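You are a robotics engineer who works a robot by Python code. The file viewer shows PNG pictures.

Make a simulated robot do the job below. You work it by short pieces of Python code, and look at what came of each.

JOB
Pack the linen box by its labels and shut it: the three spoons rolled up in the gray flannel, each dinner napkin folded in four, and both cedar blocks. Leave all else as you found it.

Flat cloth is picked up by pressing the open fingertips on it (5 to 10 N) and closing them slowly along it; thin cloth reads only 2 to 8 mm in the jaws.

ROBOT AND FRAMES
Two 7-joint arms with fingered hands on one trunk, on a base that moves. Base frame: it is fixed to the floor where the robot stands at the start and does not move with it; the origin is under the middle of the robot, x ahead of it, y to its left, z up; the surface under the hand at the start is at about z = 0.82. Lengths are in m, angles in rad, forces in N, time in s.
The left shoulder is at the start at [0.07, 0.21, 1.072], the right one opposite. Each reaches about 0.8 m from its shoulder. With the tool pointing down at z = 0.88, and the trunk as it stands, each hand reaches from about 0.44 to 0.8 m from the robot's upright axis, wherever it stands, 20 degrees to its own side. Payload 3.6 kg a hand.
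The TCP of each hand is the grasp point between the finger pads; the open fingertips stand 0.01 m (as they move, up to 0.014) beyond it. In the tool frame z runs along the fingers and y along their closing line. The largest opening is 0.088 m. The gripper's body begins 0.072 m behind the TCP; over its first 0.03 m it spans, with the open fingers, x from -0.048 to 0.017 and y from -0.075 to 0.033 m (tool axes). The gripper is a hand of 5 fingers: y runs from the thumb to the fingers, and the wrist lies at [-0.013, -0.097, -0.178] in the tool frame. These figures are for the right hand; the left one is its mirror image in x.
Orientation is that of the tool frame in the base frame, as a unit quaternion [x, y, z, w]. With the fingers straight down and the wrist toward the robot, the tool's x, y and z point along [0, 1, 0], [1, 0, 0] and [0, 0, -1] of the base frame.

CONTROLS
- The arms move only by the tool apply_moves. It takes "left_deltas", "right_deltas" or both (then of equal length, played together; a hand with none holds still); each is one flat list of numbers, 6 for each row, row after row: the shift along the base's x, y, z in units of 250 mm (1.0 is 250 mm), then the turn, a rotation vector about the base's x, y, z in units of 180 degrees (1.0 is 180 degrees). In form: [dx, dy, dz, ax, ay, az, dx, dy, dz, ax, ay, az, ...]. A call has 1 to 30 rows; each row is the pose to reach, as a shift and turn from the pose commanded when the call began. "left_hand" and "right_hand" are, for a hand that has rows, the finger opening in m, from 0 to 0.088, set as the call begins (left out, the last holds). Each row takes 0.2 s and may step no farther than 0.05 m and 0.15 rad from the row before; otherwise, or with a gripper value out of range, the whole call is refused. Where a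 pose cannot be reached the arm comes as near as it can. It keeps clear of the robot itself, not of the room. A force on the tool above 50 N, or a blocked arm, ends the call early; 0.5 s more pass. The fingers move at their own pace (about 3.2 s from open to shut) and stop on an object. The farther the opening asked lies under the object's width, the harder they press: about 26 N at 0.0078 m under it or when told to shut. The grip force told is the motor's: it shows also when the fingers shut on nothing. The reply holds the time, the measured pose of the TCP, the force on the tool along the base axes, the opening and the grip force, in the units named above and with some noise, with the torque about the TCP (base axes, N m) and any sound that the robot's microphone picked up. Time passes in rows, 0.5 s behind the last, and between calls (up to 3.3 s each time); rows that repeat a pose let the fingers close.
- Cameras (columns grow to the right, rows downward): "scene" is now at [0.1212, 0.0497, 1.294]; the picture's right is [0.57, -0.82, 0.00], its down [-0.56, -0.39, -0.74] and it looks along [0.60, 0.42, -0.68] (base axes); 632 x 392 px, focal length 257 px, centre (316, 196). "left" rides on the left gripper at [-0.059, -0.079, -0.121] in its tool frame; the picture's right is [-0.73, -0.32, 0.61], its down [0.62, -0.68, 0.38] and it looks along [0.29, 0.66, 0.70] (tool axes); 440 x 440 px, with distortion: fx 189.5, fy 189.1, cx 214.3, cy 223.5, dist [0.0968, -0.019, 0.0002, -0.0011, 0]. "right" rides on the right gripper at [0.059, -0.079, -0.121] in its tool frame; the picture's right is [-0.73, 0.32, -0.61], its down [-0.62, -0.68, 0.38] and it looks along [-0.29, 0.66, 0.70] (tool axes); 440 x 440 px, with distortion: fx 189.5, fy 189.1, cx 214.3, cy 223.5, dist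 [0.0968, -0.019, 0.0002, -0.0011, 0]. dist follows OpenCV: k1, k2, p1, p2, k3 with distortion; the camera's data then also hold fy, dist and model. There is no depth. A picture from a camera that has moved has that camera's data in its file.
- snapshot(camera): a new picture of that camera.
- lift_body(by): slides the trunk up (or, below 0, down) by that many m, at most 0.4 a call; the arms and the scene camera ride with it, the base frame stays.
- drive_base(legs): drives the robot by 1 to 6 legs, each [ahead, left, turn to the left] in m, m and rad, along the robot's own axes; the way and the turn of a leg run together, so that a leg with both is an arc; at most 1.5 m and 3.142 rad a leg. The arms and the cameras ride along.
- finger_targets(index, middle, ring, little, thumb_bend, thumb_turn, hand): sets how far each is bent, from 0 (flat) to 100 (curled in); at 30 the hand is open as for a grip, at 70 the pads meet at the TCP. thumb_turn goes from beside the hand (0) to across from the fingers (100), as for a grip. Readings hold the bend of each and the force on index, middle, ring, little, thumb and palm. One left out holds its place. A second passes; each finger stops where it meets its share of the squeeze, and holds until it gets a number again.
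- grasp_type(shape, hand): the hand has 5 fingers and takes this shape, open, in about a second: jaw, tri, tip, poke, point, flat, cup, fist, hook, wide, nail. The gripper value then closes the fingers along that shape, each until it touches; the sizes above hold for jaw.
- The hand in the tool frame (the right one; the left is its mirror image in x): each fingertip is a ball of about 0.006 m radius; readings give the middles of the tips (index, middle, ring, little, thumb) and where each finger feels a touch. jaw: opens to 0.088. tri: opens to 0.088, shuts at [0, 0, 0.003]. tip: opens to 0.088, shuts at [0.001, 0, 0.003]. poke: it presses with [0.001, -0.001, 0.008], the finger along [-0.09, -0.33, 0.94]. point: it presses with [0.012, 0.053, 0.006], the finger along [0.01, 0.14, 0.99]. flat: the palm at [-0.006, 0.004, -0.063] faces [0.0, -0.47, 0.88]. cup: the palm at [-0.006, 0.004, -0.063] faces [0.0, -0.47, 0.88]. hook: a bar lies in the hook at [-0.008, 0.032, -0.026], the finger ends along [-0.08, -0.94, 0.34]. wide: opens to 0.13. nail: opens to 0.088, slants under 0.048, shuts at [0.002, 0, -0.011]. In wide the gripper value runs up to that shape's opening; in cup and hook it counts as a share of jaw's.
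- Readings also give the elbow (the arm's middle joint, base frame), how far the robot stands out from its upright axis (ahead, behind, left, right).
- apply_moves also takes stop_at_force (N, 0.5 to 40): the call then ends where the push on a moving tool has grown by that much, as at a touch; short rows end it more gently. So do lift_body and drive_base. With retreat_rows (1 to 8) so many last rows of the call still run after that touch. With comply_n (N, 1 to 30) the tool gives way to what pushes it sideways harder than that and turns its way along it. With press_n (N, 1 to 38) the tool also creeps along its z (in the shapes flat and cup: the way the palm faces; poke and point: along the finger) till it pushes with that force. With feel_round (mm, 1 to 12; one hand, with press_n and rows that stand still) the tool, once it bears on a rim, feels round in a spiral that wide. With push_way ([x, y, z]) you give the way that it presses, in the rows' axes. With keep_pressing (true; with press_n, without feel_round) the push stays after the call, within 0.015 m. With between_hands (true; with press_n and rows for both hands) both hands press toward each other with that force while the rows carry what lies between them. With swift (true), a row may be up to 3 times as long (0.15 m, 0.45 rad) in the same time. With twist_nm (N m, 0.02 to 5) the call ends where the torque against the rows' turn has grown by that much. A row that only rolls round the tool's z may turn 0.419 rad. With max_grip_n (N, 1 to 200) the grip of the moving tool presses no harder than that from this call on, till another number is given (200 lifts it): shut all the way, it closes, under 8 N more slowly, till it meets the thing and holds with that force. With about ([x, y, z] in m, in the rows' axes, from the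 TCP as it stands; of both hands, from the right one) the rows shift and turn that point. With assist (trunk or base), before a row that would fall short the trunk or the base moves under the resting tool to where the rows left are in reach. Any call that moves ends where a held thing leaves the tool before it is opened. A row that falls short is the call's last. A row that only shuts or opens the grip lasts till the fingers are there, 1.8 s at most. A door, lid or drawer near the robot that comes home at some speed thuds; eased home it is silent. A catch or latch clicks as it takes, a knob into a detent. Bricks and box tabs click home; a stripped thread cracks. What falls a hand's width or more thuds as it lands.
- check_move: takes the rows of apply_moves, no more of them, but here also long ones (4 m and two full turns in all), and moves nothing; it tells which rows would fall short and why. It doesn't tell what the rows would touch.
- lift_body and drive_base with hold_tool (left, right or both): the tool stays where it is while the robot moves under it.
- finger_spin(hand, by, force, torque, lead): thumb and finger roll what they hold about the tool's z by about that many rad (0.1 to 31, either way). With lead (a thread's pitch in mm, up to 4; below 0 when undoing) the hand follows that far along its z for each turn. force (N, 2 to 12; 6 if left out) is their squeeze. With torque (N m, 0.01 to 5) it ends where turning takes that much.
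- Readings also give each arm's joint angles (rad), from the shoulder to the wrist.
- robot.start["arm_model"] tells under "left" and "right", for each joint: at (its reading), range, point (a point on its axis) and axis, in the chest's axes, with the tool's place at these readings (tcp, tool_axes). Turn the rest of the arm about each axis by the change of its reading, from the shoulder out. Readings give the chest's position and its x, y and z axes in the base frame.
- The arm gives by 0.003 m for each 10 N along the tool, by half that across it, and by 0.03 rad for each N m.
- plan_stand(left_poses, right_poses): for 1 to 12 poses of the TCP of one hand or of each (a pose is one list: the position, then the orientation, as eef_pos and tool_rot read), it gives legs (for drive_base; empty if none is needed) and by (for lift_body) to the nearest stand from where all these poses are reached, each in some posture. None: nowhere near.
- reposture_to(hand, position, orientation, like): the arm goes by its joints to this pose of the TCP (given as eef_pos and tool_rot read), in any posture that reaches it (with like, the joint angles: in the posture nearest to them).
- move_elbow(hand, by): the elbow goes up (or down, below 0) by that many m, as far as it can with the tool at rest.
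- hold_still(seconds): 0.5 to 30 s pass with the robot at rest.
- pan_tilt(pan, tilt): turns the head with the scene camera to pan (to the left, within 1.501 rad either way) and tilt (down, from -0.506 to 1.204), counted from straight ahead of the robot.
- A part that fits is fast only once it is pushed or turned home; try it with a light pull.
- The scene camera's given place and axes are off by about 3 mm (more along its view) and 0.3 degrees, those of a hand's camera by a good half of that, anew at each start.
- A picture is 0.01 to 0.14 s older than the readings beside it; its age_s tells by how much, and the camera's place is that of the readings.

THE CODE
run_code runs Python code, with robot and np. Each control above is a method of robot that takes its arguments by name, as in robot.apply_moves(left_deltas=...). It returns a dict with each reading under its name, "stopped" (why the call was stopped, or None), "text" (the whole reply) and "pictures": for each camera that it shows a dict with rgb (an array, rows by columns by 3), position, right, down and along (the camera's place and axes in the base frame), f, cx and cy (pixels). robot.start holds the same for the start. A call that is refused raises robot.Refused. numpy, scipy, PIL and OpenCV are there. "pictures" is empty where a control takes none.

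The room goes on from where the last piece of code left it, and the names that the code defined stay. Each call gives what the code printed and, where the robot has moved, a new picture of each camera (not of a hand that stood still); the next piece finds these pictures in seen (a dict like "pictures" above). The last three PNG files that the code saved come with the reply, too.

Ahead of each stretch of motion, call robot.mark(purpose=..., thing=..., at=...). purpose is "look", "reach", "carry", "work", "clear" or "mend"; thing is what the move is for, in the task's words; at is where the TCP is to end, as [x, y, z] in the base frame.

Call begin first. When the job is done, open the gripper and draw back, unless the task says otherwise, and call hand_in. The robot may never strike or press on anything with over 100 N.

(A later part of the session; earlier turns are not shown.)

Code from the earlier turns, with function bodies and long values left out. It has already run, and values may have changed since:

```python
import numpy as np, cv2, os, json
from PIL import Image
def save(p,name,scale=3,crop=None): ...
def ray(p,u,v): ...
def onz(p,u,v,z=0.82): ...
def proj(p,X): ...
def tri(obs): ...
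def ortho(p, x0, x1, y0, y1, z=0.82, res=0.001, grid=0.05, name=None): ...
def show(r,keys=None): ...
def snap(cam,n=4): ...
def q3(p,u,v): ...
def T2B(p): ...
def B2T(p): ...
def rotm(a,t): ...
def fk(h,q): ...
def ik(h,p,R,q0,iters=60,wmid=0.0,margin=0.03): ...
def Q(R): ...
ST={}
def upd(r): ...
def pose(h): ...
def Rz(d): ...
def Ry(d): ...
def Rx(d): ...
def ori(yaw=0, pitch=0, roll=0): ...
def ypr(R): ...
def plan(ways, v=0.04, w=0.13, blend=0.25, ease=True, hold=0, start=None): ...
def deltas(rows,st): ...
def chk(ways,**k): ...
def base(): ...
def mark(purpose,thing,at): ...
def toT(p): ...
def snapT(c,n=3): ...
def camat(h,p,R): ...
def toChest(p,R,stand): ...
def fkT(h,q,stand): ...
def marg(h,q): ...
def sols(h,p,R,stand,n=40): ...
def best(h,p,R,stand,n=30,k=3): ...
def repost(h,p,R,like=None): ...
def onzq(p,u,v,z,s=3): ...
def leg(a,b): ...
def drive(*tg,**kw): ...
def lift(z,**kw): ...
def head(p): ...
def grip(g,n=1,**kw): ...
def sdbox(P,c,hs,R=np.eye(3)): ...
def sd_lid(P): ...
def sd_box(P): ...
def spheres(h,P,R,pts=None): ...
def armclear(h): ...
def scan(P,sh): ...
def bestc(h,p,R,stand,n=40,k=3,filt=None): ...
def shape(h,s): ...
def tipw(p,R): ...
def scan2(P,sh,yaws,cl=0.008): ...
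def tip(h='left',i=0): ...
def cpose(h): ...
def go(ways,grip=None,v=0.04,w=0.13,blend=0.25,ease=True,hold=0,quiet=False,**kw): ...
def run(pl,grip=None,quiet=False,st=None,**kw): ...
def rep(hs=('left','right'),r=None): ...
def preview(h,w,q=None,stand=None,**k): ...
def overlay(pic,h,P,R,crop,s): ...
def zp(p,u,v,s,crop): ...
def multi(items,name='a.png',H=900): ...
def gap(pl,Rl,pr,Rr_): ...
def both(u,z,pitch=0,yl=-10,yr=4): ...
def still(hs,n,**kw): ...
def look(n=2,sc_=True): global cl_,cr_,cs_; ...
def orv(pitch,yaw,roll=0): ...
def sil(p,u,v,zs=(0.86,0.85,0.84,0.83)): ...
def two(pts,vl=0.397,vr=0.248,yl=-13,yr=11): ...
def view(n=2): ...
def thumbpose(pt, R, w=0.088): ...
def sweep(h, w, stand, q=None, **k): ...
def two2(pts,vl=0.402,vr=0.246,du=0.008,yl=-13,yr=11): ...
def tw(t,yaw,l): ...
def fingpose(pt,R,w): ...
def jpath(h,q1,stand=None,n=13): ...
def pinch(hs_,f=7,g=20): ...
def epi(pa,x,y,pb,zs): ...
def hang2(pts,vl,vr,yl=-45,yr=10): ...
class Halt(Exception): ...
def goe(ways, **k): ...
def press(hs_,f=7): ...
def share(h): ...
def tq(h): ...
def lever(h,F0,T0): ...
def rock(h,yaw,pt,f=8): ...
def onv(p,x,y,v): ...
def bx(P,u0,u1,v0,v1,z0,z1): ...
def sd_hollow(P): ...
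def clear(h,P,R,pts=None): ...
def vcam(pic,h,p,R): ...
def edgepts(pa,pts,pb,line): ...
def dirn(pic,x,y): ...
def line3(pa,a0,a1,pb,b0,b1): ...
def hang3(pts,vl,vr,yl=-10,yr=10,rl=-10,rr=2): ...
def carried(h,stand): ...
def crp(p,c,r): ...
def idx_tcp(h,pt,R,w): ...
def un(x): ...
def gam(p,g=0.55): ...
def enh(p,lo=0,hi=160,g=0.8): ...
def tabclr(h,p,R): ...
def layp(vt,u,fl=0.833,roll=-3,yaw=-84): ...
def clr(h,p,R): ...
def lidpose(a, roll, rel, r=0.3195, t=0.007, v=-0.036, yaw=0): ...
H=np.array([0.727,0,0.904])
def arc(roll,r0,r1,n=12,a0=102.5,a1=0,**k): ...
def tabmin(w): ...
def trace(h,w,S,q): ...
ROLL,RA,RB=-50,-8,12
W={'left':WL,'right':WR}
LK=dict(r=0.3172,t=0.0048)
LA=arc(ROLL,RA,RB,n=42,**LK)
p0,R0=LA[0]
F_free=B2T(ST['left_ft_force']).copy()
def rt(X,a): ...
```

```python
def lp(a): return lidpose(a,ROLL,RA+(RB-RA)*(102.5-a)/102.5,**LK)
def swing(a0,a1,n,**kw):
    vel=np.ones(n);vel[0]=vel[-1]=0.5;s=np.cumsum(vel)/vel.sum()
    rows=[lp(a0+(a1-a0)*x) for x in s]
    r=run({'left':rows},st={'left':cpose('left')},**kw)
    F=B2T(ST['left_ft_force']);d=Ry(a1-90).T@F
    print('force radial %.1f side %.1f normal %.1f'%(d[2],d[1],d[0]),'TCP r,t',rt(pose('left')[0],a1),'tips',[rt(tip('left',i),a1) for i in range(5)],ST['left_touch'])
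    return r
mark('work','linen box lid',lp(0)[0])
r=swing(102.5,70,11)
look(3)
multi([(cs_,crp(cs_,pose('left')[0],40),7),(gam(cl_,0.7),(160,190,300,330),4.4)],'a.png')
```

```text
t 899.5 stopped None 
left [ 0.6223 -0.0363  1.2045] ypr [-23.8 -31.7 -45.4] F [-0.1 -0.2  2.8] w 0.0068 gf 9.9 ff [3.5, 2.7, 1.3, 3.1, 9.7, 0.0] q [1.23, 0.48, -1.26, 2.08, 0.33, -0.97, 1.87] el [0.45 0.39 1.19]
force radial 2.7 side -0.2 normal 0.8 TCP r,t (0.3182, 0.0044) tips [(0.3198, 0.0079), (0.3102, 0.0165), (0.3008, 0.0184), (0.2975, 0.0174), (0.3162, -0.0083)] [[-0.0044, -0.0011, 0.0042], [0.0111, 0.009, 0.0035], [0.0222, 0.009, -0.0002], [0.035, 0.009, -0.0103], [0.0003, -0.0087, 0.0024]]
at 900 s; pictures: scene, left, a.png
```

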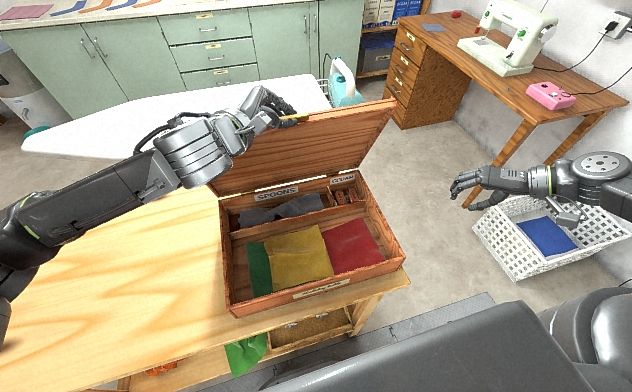

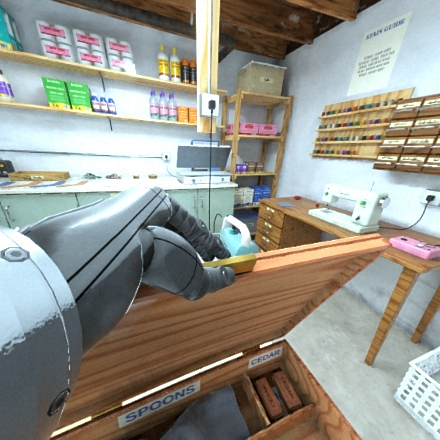

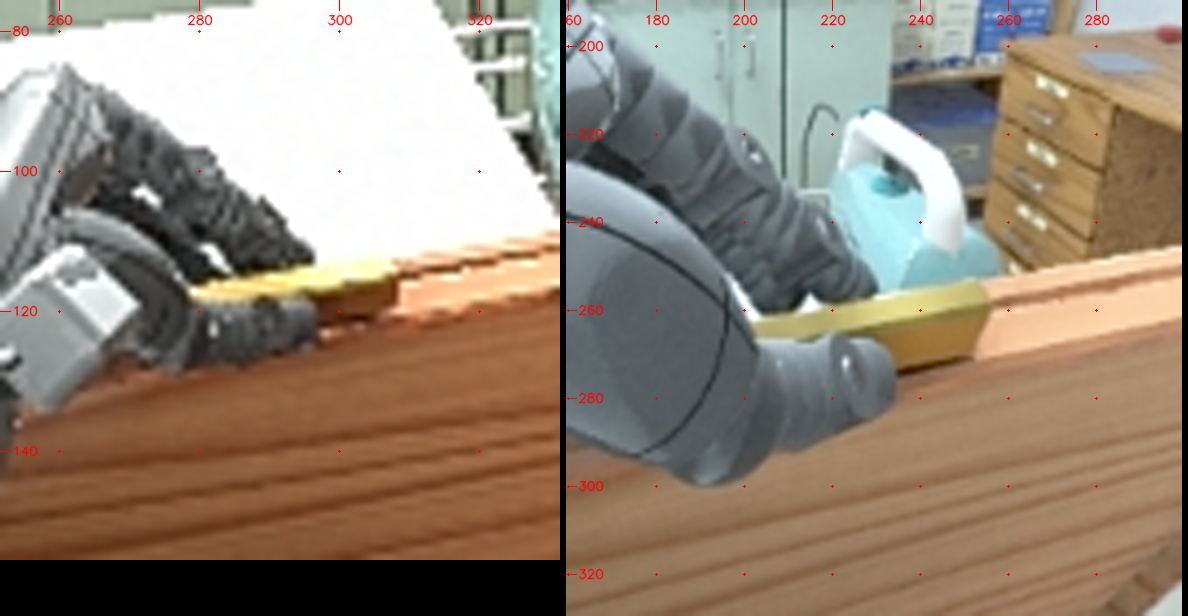

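```python
t=chk({'left':[lp(a) for a in np.linspace(65,0,14)]})
if 'every row' in t:
    r=swing(70,25,14)
    look(3)
    multi([(gam(cr_,0.8),crp(cr_,pose('left')[0],70),5),(gam(cl_,0.7),(160,190,300,330),4.4)],'a.png')
```

```text
every row is in reach
left fingertips at the last pose, as now bent (base frame): [[0.412, 0.004, 0.911], [0.422, 0.016, 0.918], [0.43, 0.028, 0.918], [0.432, 0.044, 0.915], [0.411, 0.008, 0.895]]
t 902.9 stopped None 
left [ 0.4405 -0.0356  1.0423] ypr [-45.3 -67.8 -23.7] F [-0.7  1.2 -0.4] w 0.0074 gf 9.8 ff [1.3, 2.7, 2.5, 3.9, 11.4, 0.0] q [0.6, 0.52, -1.74, 2.16, -1.35, -1.06, 2.15] el [0.33 0.4  1.04]
force radial 0.4 side 1.2 normal -0.6 TCP r,t (0.3181, 0.0043) tips [(0.3204, 0.0062), (0.3075, 0.0162), (0.2988, 0.0156), (0.2959, 0.0165), (0.318, -0.0103)] [[-0.005, -0.0031, 0.004], [0.01, 0.0096, 0.0029], [0.0238, 0.0094, 0.0002], [0.0365, 0.011, -0.0085], [-0.0011, -0.0098, 0.0027]]
at 903 s; pictures: scene, left, a.png
```

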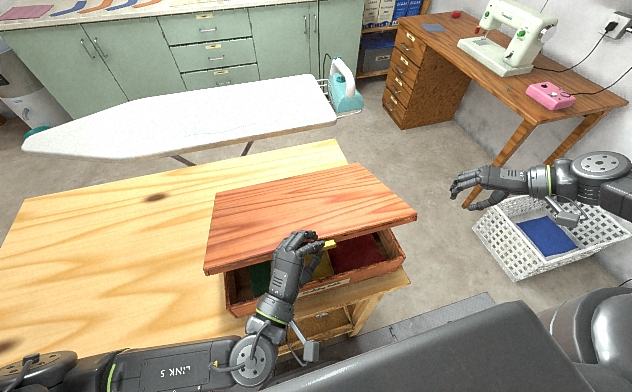

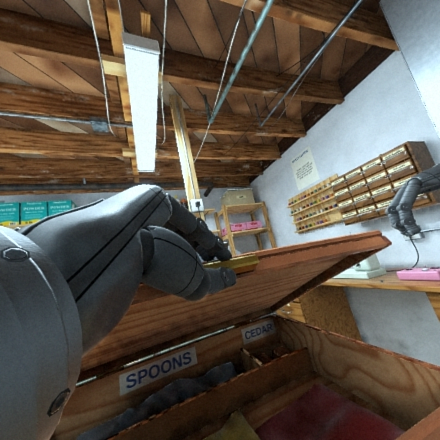

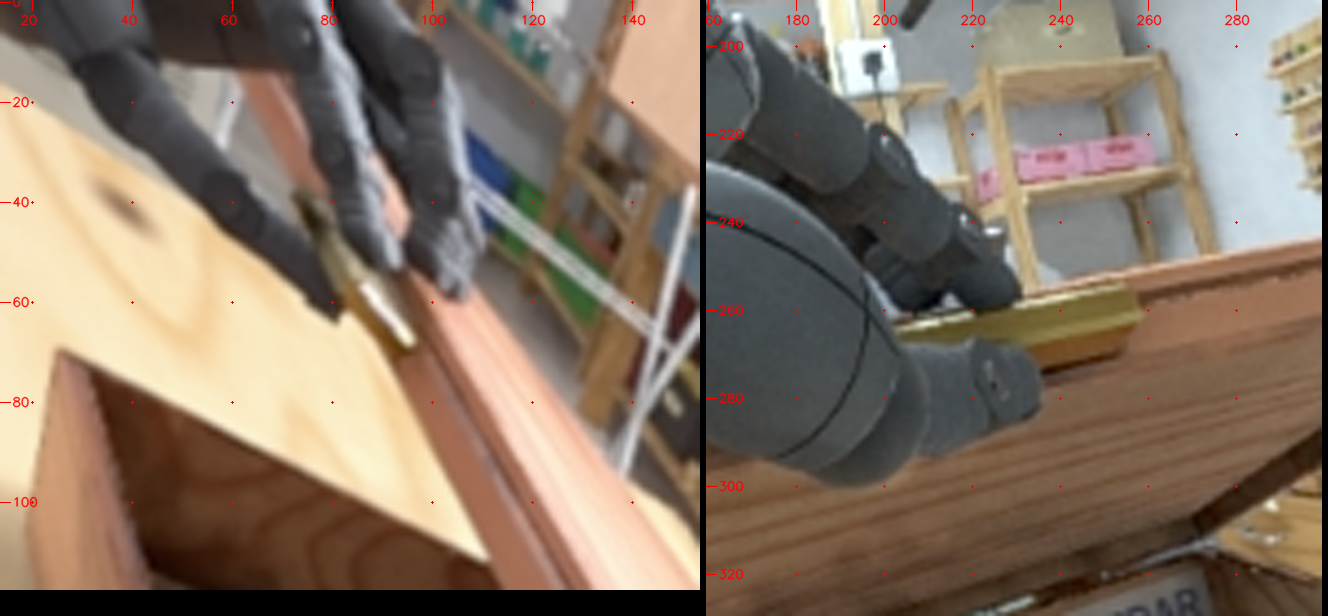

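```python
def lp(a):
    f=min(1,(25-a)/25);return lidpose(a,ROLL,7.1+2.0*f,r=LK['r']-0.0008*f,t=LK['t'])
print(tabclr('left',*lp(0)))
t=chk({'left':[lp(a) for a in np.linspace(22,-0.5,10)]})
if 'every row' in t and tabclr('left',*lp(0))>0.012:
    r=swing(25,5,9)
    look(2)
    multi([(gam(cr_,0.8),crp(cr_,pose('left')[0],60),5.5),(gam(cl_,0.7),(160,190,300,330),4.4)],'a.png')
```

```text
0.022721570501685003
every row is in reach
left fingertips at the last pose, as now bent (base frame): [[0.412, 0.005, 0.908], [0.424, 0.015, 0.918], [0.431, 0.027, 0.917], [0.433, 0.044, 0.916], [0.413, 0.008, 0.892]]
t 905.4 stopped None 
left [ 0.4111 -0.0354  0.9362] ypr [-49.1 -81.2 -10.6] F [-2.5  2.  -1.6] w 0.0078 gf 10.2 ff [1.0, 2.7, 2.6, 4.5, 12.1, 0.1] q [0.42, 0.4, -1.79, 1.6, -1.99, -1.23, 2.52] el [0.29 0.36 1.  ]
force radial 2.3 side 2.0 normal -1.8 TCP r,t (0.3175, 0.0045) tips [(0.3197, 0.0066), (0.3073, 0.0161), (0.2984, 0.0166), (0.2949, 0.0157), (0.3186, -0.0102)] [[-0.0046, -0.0032, 0.0038], [0.0089, 0.0093, 0.0039], [0.024, 0.0106, -0.0001], [0.0369, 0.0105, -0.0107], [-0.0015, -0.0117, 0.003]]
at 905 s; pictures: scene, left, a.png
```

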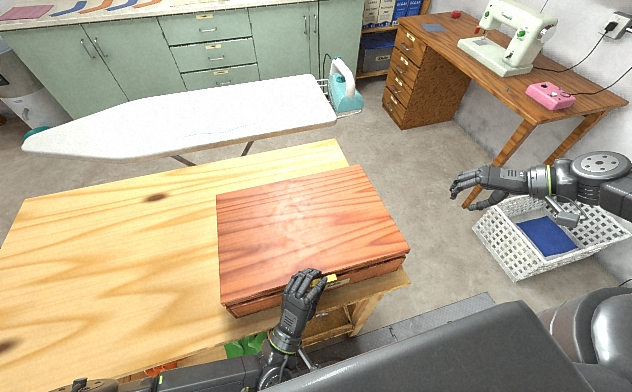

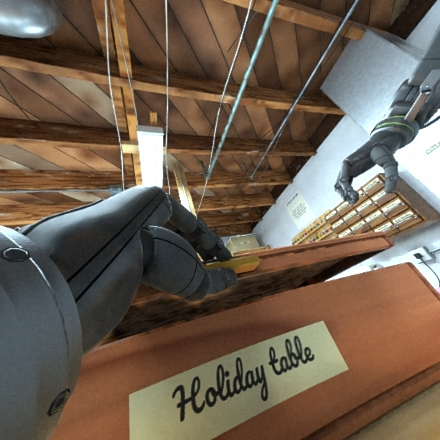

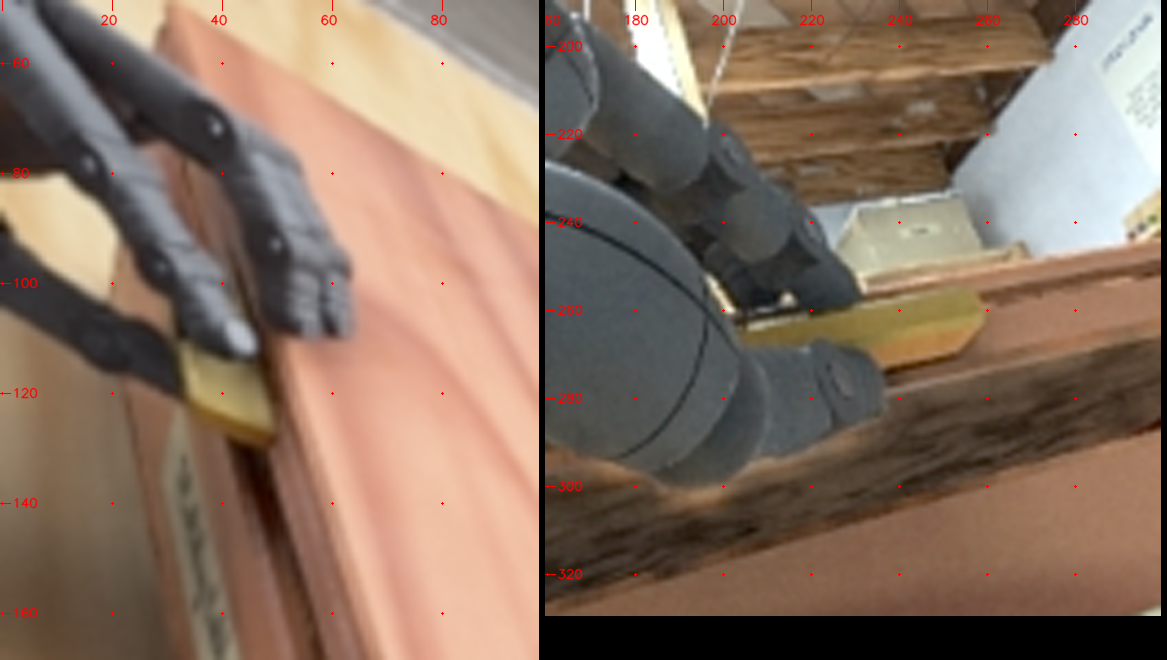

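```python
print(pose('left')); print(lp(5)); print(lp(0))
look(1)
multi([(cs_,None,2)],'a.png') if False else None
```

```text
(array([ 0.4111, -0.0354,  0.9362]), array([[ 0.7431,  0.2377,  0.6255],
       [ 0.6432,  0.0042, -0.7657],
       [-0.1847,  0.9713, -0.1497]]))
(array([ 0.4121, -0.036 ,  0.9364]), array([[ 0.7442,  0.2368,  0.6245],
       [ 0.6428,  0.    , -0.766 ],
       [-0.1814,  0.9715, -0.1522]]))
(array([ 0.4106, -0.036 ,  0.9088]), array([[ 0.7564,  0.1582,  0.6347],
       [ 0.6428,  0.    , -0.766 ],
       [-0.1212,  0.9874, -0.1017]]))
at 905 s; pictures: none, as the robot has not moved
```

```python
mark('work','linen box lid',lp(0.5)[0])
r=swing(5,-0.5,6,stop_at_force=4)
print(r['text'])
print(pose('left'))
look(2)
multi([(cl_,(0,0,440,440),2),(cr_,(0,0,440,440),2)],'a.png')
multi([(cs_,(0,0,632,392),2)],'b.png')
```

```text
t 907.2 stopped stopped in row 6 (left hand): the force on the tool changed by as much as was asked; the commanded pose now lies on the row's line, as far along as the tool got 
left [ 0.4095 -0.0352  0.9164] ypr [-49.5 -83.8  -6.7] F [-0.6 -0.5 -2. ] w 0.0076 gf 9.6 ff [2.1, 2.8, 2.1, 4.7, 12.5, 0.0] q [0.36, 0.36, -1.73, 1.47, -2.13, -1.26, 2.59] el [0.28 0.35 1.  ]
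force radial 0.6 side -0.5 normal -2.0 TCP r,t (0.3173, 0.0152) tips [(0.3196, 0.0172), (0.3063, 0.0276), (0.2981, 0.0271), (0.2947, 0.0264), (0.3183, 0.0014)] [[-0.0039, -0.0021, 0.0039], [0.0089, 0.0092, 0.0035], [0.0243, 0.0114, 0.0013], [0.0361, 0.0103, -0.0099], [0.0, -0.0104, 0.0034]]
clock: 907.2
left_eef_pos: [0.4109, 0.0114, 0.9164]
left_tool_rot: [0.666, 0.332, 0.226, 0.629]
left_ft_force: [-0.5, -0.6, -2.0]
left_wrist_torque: [0.13, -0.36, -0.36]
left_grip_width: 0.0076
left_finger_force: 9.6
left_shape: jaw
left_bend: [71.0, 64.0, 62.0, 64.0, 65.0, 100.0]
left_finger forces: [2.1, 2.8, 2.1, 4.7, 12.5, 0.0]
left_fingertips: [[-0.0057, 0.0017, 0.0028], [0.0092, 0.0141, 0.0028], [0.0227, 0.0149, -0.0006], [0.036, 0.0146, -0.0109], [-0.0009, -0.0137, 0.0031]]
left_touch: [[-0.0039, -0.0021, 0.0039], [0.0089, 0.0092, 0.0035], [0.0243, 0.0114, 0.0013], [0.0361, 0.0103, -0.0099], [0.0, -0.0104, 0.0034]]
left_joint angles: [0.36, 0.365, -1.731, 1.466, -2.129, -1.26, 2.587]
left_elbow: [0.234, 0.383, 0.996]
right_eef_pos: [0.499, -0.3154, 1.0308]
right_tool_rot: [0.332, 0.927, 0.176, 0.018]
right_ft_force: [1.3, 0.2, 1.0]
right_wrist_torque: [-0.09, 0.18, 0.12]
right_grip_width: 0.0326
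right_finger_force: 0.1
right_shape: jaw
right_bend: [56.0, 56.0, 56.0, 56.0, 56.0, 100.0]
right_finger forces: [0.1, 0.1, 0.0, 0.1, 0.0, 0.0]
right_fingertips: [[0.0044, 0.0219, 0.0034], [-0.0086, 0.0216, 0.0028], [-0.0226, 0.0219, -0.0003], [-0.0364, 0.0244, -0.0103], [-0.0001, -0.0229, 0.0032]]
right_joint angles: [1.553, 1.927, -1.932, 1.847, 2.581, -0.815, -1.445]
right_elbow: [0.149, -0.433, 1.267]
left joints allow a turn about the tool's z of: [2.793, -0.873]
trunk travel left (down, up): [-0.812, 0.128]
robot x, y, heading: [0.1024, 0.0714, 0.116]
stands out: [0.4, 0.27, 0.36, 0.62]
chest position: [0.102, 0.0697, 1.2803]
chest axes: [[0.9929, 0.1193, -0.0009], [-0.1193, 0.9929, 0.0018], [0.0011, -0.0017, 1.0]]
head pan, tilt: [-0.297, 0.915]
stopped in row 6 (left hand): the force on the tool changed by as much as was asked; the commanded pose now lies on the row's line, as far along as the tool got
(array([ 0.4095, -0.0352,  0.9164]), array([[ 0.7554,  0.1581,  0.6359],
       [ 0.6448, -0.0067, -0.7643],
       [-0.1166,  0.9874, -0.107 ]]))
at 907 s; pictures: scene, left, a.png, b.png
```

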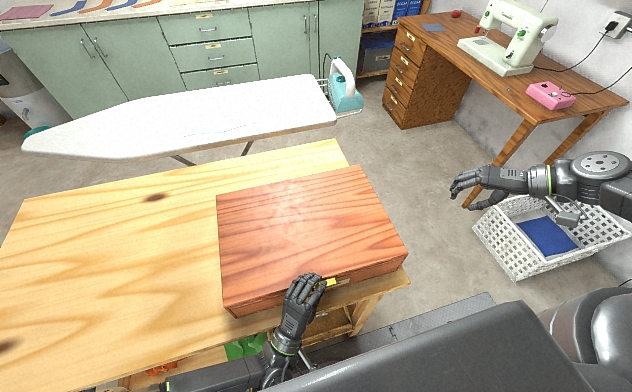

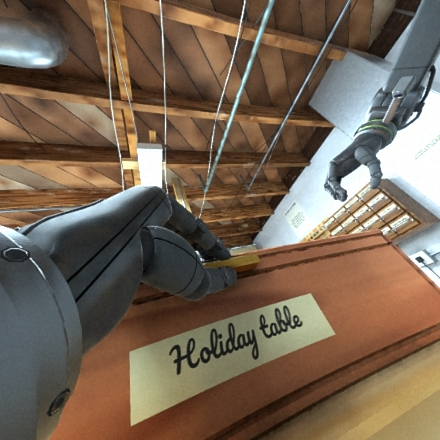

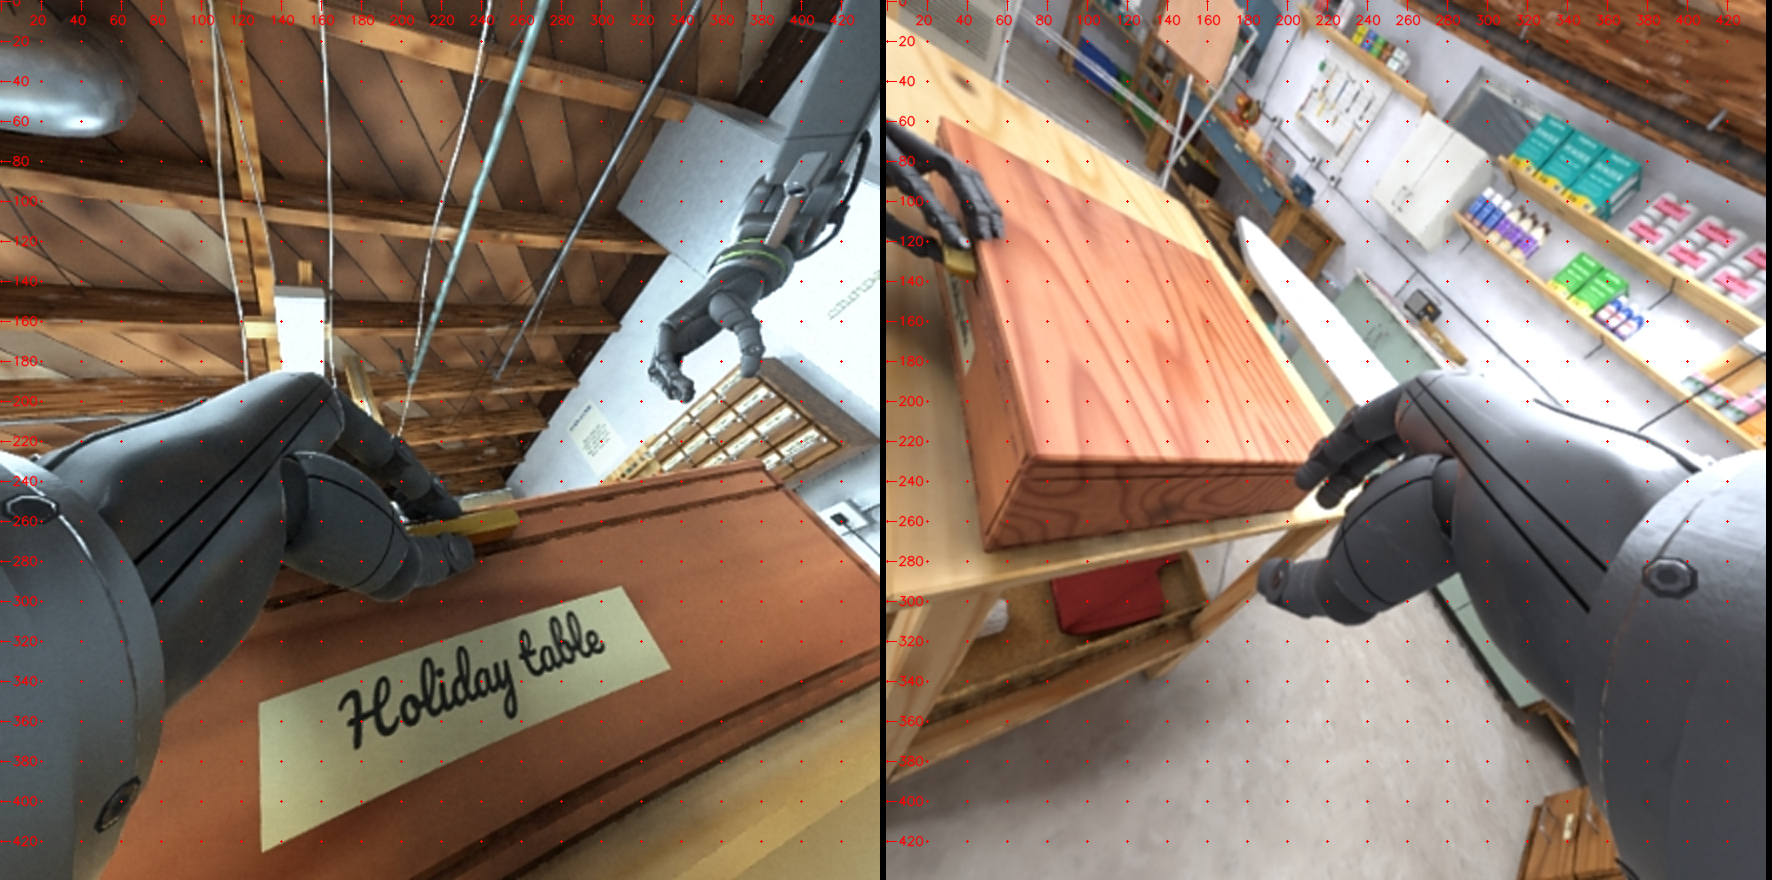

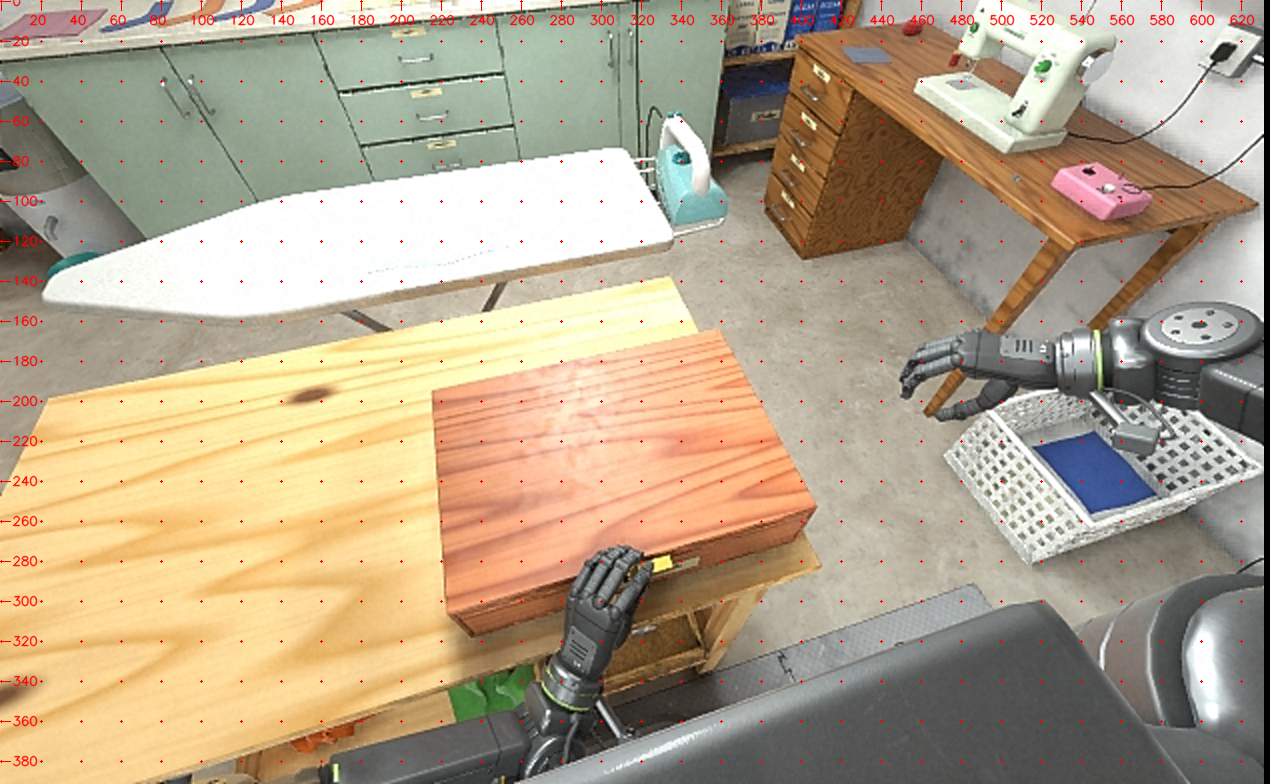

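```python
look(4)
multi([(gam(cl_,0.7),(200,200,440,330),4),(gam(cr_,0.7),(20,190,230,290),4)],'a.png')
p0,R0=cpose('left');print(p0,R0,pose('left'))
# way out
z=R0[:,2]
w1=[(p0-0.0*z+np.array([0,0,0.0]),R0)]
cands={
 'A':[(p0+np.array([-0.025,0.025,0.002]),R0),(p0+np.array([-0.035,0.10,0.04]),R0),(p0+np.array([-0.02,0.26,0.10]),R0)],
 'B':[(p0+np.array([-0.03,0.03,0.003]),R0),(p0+np.array([-0.035,0.08,0.05]),R0),(p0+np.array([-0.0,0.24,0.11]),R0)],
}
for k,w in cands.items():
    print(k);chk({'left':w})
    print([round(tabclr('left',p,R),3) for p,R in w])
for i in range(5): print(tip('left',i))
```

```text
[ 0.4107 -0.0359  0.9165] [[ 0.7554  0.1581  0.6359]
 [ 0.6448 -0.0067 -0.7643]
 [-0.1166  0.9874 -0.107 ]] (array([ 0.4095, -0.0352,  0.9164]), array([[ 0.7554,  0.1581,  0.6359],
       [ 0.6448, -0.0067, -0.7643],
       [-0.1166,  0.9874, -0.107 ]]))
A
every row is in reach
left fingertips at the last pose, as now bent (base frame): [[0.363, 0.261, 1.019], [0.374, 0.271, 1.029], [0.381, 0.283, 1.029], [0.383, 0.3, 1.027], [0.363, 0.263, 1.003]]
[0.049, 0.077, 0.102]
B
every row is in reach
left fingertips at the last pose, as now bent (base frame): [[0.385, 0.243, 1.029], [0.396, 0.254, 1.039], [0.404, 0.266, 1.039], [0.405, 0.282, 1.037], [0.385, 0.246, 1.013]]
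[0.054, 0.082, 0.098]
[ 0.4073 -0.041   0.9184]
[ 0.4205 -0.0315  0.929 ]
[ 0.4287 -0.0202  0.9285]
[ 0.4321 -0.0037  0.9278]
[ 0.4087 -0.038   0.9026]
at 907 s; pictures: scene, a.png
```

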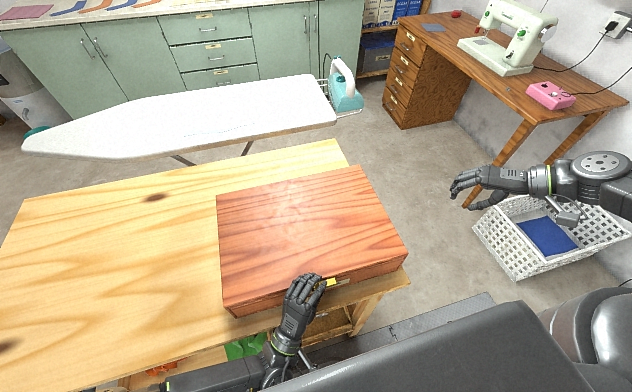

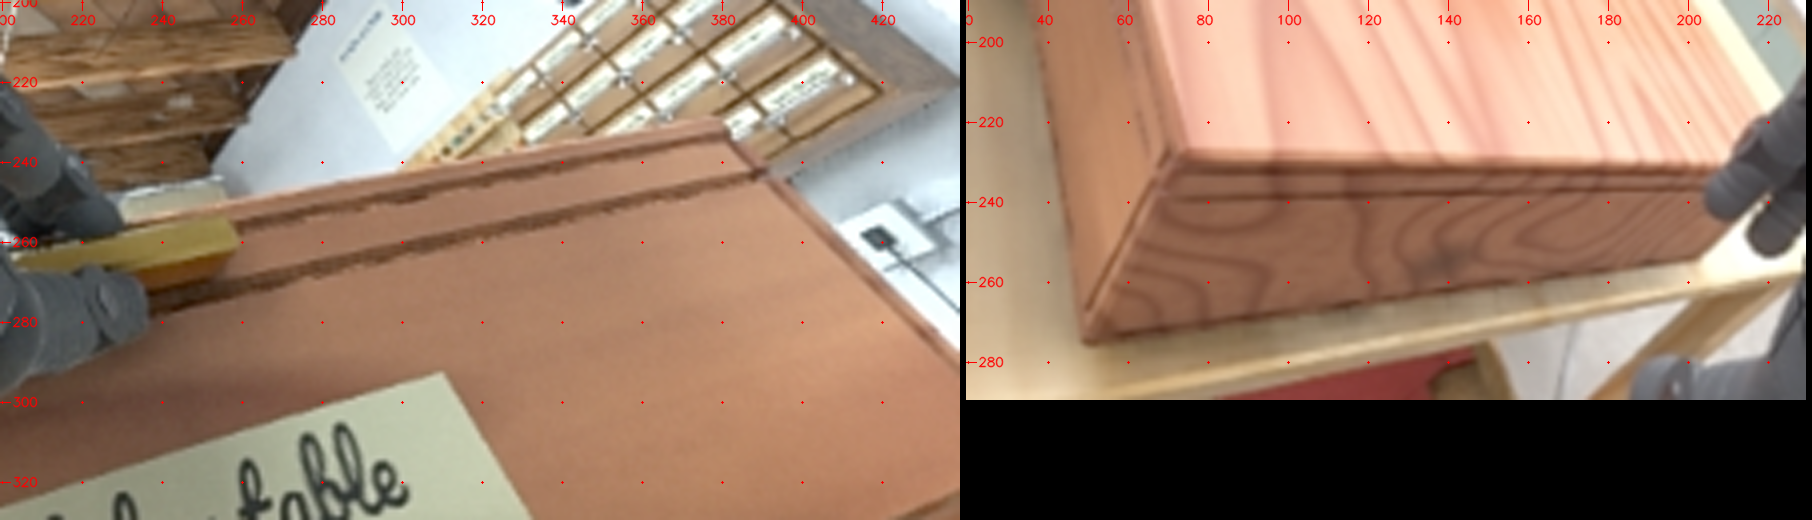

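```python
w=[(p0+np.array([-0.03,0.03,0.002]),R0),(p0+np.array([-0.035,0.09,0.045]),R0),(p0+np.array([-0.01,0.24,0.11]),R0)]
t=chk({'left':w})
assert 'every row' in t
mark('clear','linen box lid',w[-1][0])
r=run({'left':[(p0,R0)]},grip={'left':0.036},st={'left':cpose('left')})
print(ST['left_grip_width'],ST['left_finger forces'],ST['left_ft_force'])
if ST['left_grip_width']>0.022 and max(ST['left_finger forces'])<1.0:
    r=goe({'left':w},v=[0.018,0.03,0.04])
look(3)
multi([(cl_,(0,0,440,440),2),(cr_,(0,0,440,440),2)],'a.png')
multi([(cs_,(0,0,632,392),2)],'b.png')
```

```text
every row is in reach
left fingertips at the last pose, as now bent (base frame): [[0.375, 0.242, 1.029], [0.386, 0.252, 1.039], [0.394, 0.265, 1.039], [0.395, 0.281, 1.037], [0.375, 0.245, 1.013]]
t 908.7 stopped None 
left [ 0.4097 -0.0353  0.9167] ypr [-49.5 -84.   -7.2] F [ 1.7  0.4 -1.1] w 0.036 gf 0.0 ff [0.0, 0.0, 0.0, 0.1, 0.1, 0.0] q [0.36, 0.36, -1.73, 1.46, -2.13, -1.27, 2.6] el [0.28 0.35 1.  ]
0.036 [0.0, 0.0, 0.0, 0.1, 0.1, 0.0] [1.6, 0.6, -1.1]
t 911.9 stopped None 
left [0.4005 0.2045 1.0263] ypr [-49.5 -84.   -6.6] F [ 1.5  0.7 -1. ] w 0.036 gf 0.1 ff [0.0, 0.1, 0.1, 0.0, 0.0, 0.0] q [0.42, 1.21, -1.7, 2.06, -2.26, -1.34, 2.84] el [0.23 0.55 1.15]
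at 912 s; pictures: scene, left, a.png, b.png
```

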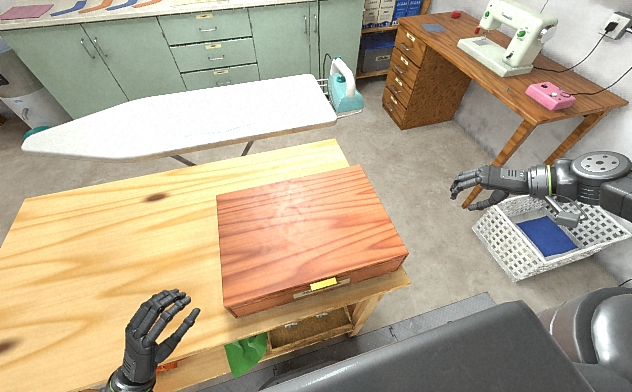

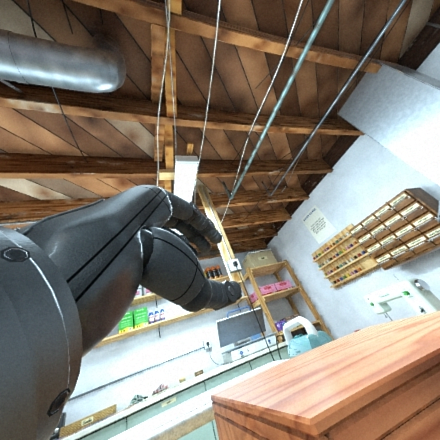

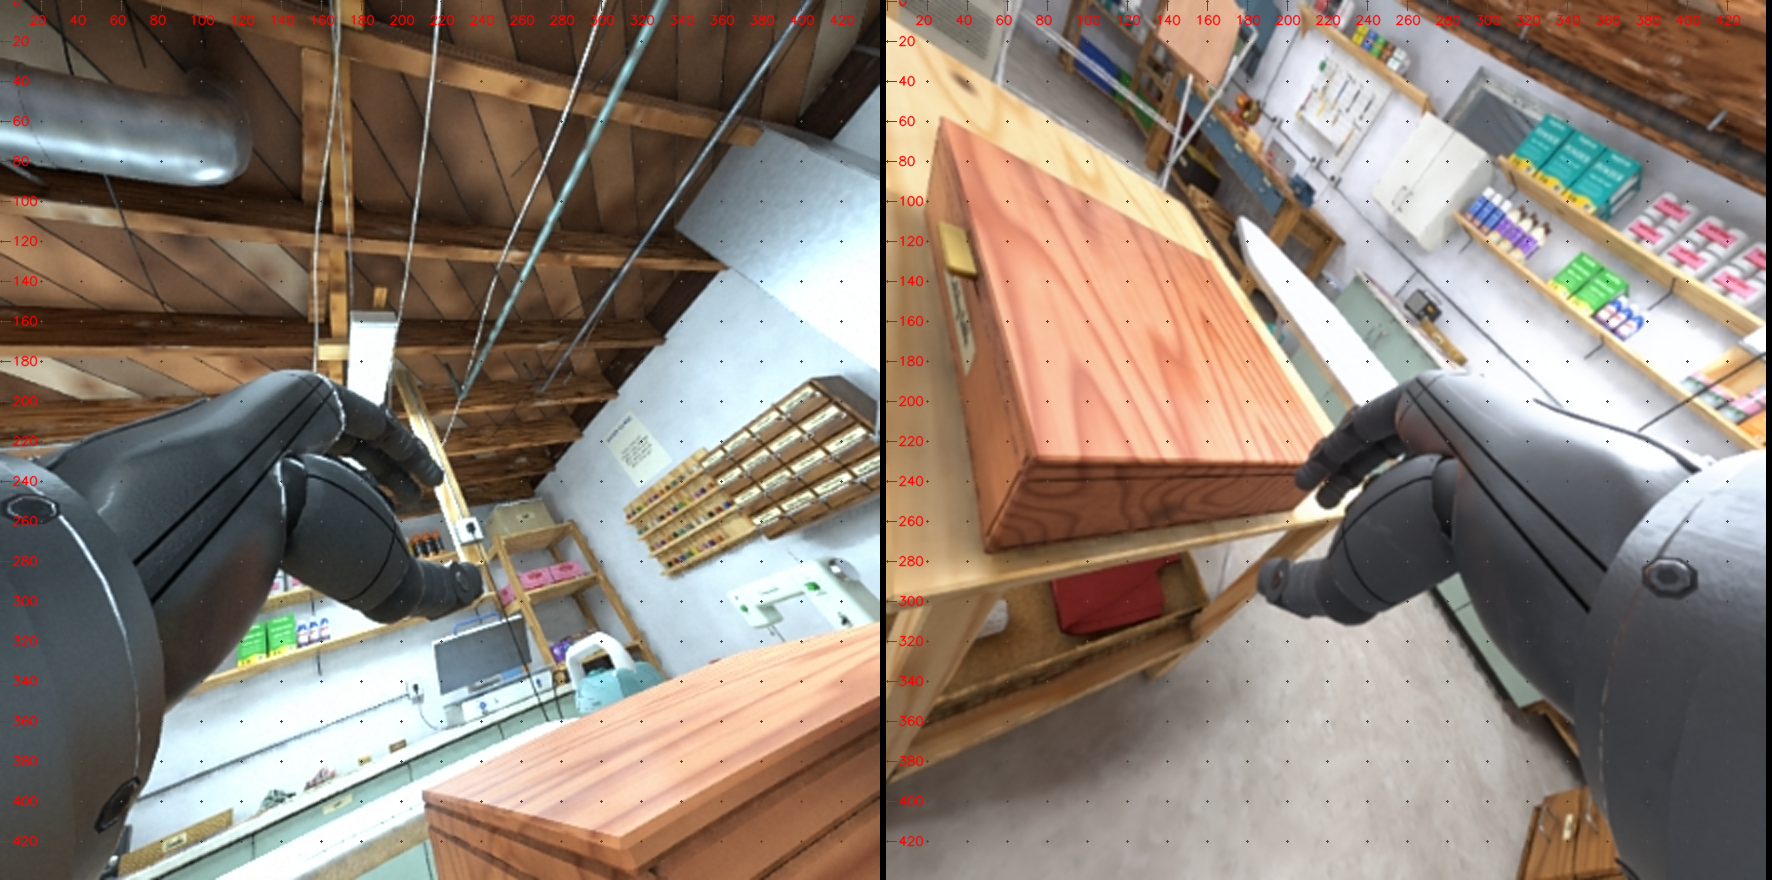

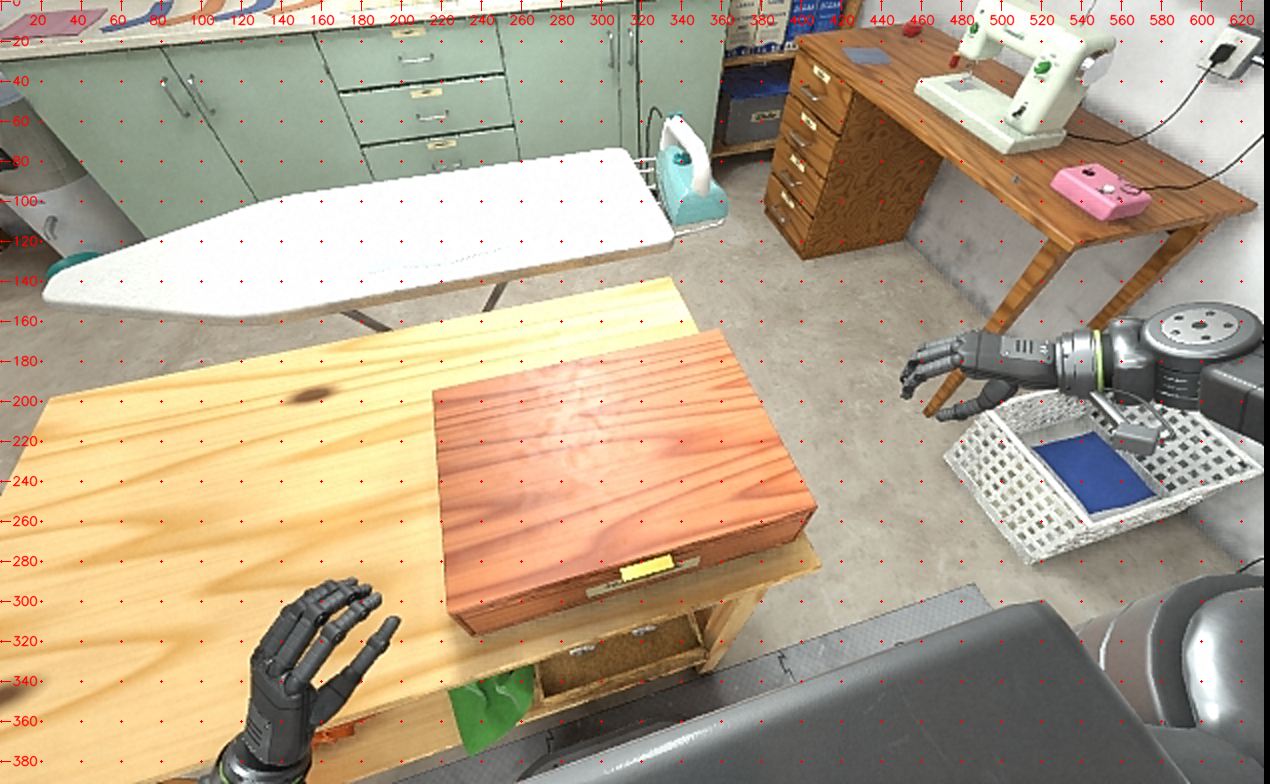

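```python
s0=robot.start['pictures']
print(s0.keys())
im=cv2.resize(np.ascontiguousarray(s0['scene']['rgb']),None,fx=2.5,fy=2.5,interpolation=cv2.INTER_CUBIC)
Image.fromarray(im).save('a.png')
multi([(gam(cs_,0.8),(130,270,420,392),5)],'b.png')
Image.fromarray(np.hstack([cv2.resize(np.ascontiguousarray(s0[k]['rgb']),None,fx=2,fy=2,interpolation=cv2.INTER_CUBIC) for k in ('left','right')])).save('c.png')
```

```text
dict_keys(['scene', 'right', 'left'])
at 912 s; pictures: a.png, b.png, c.png
```

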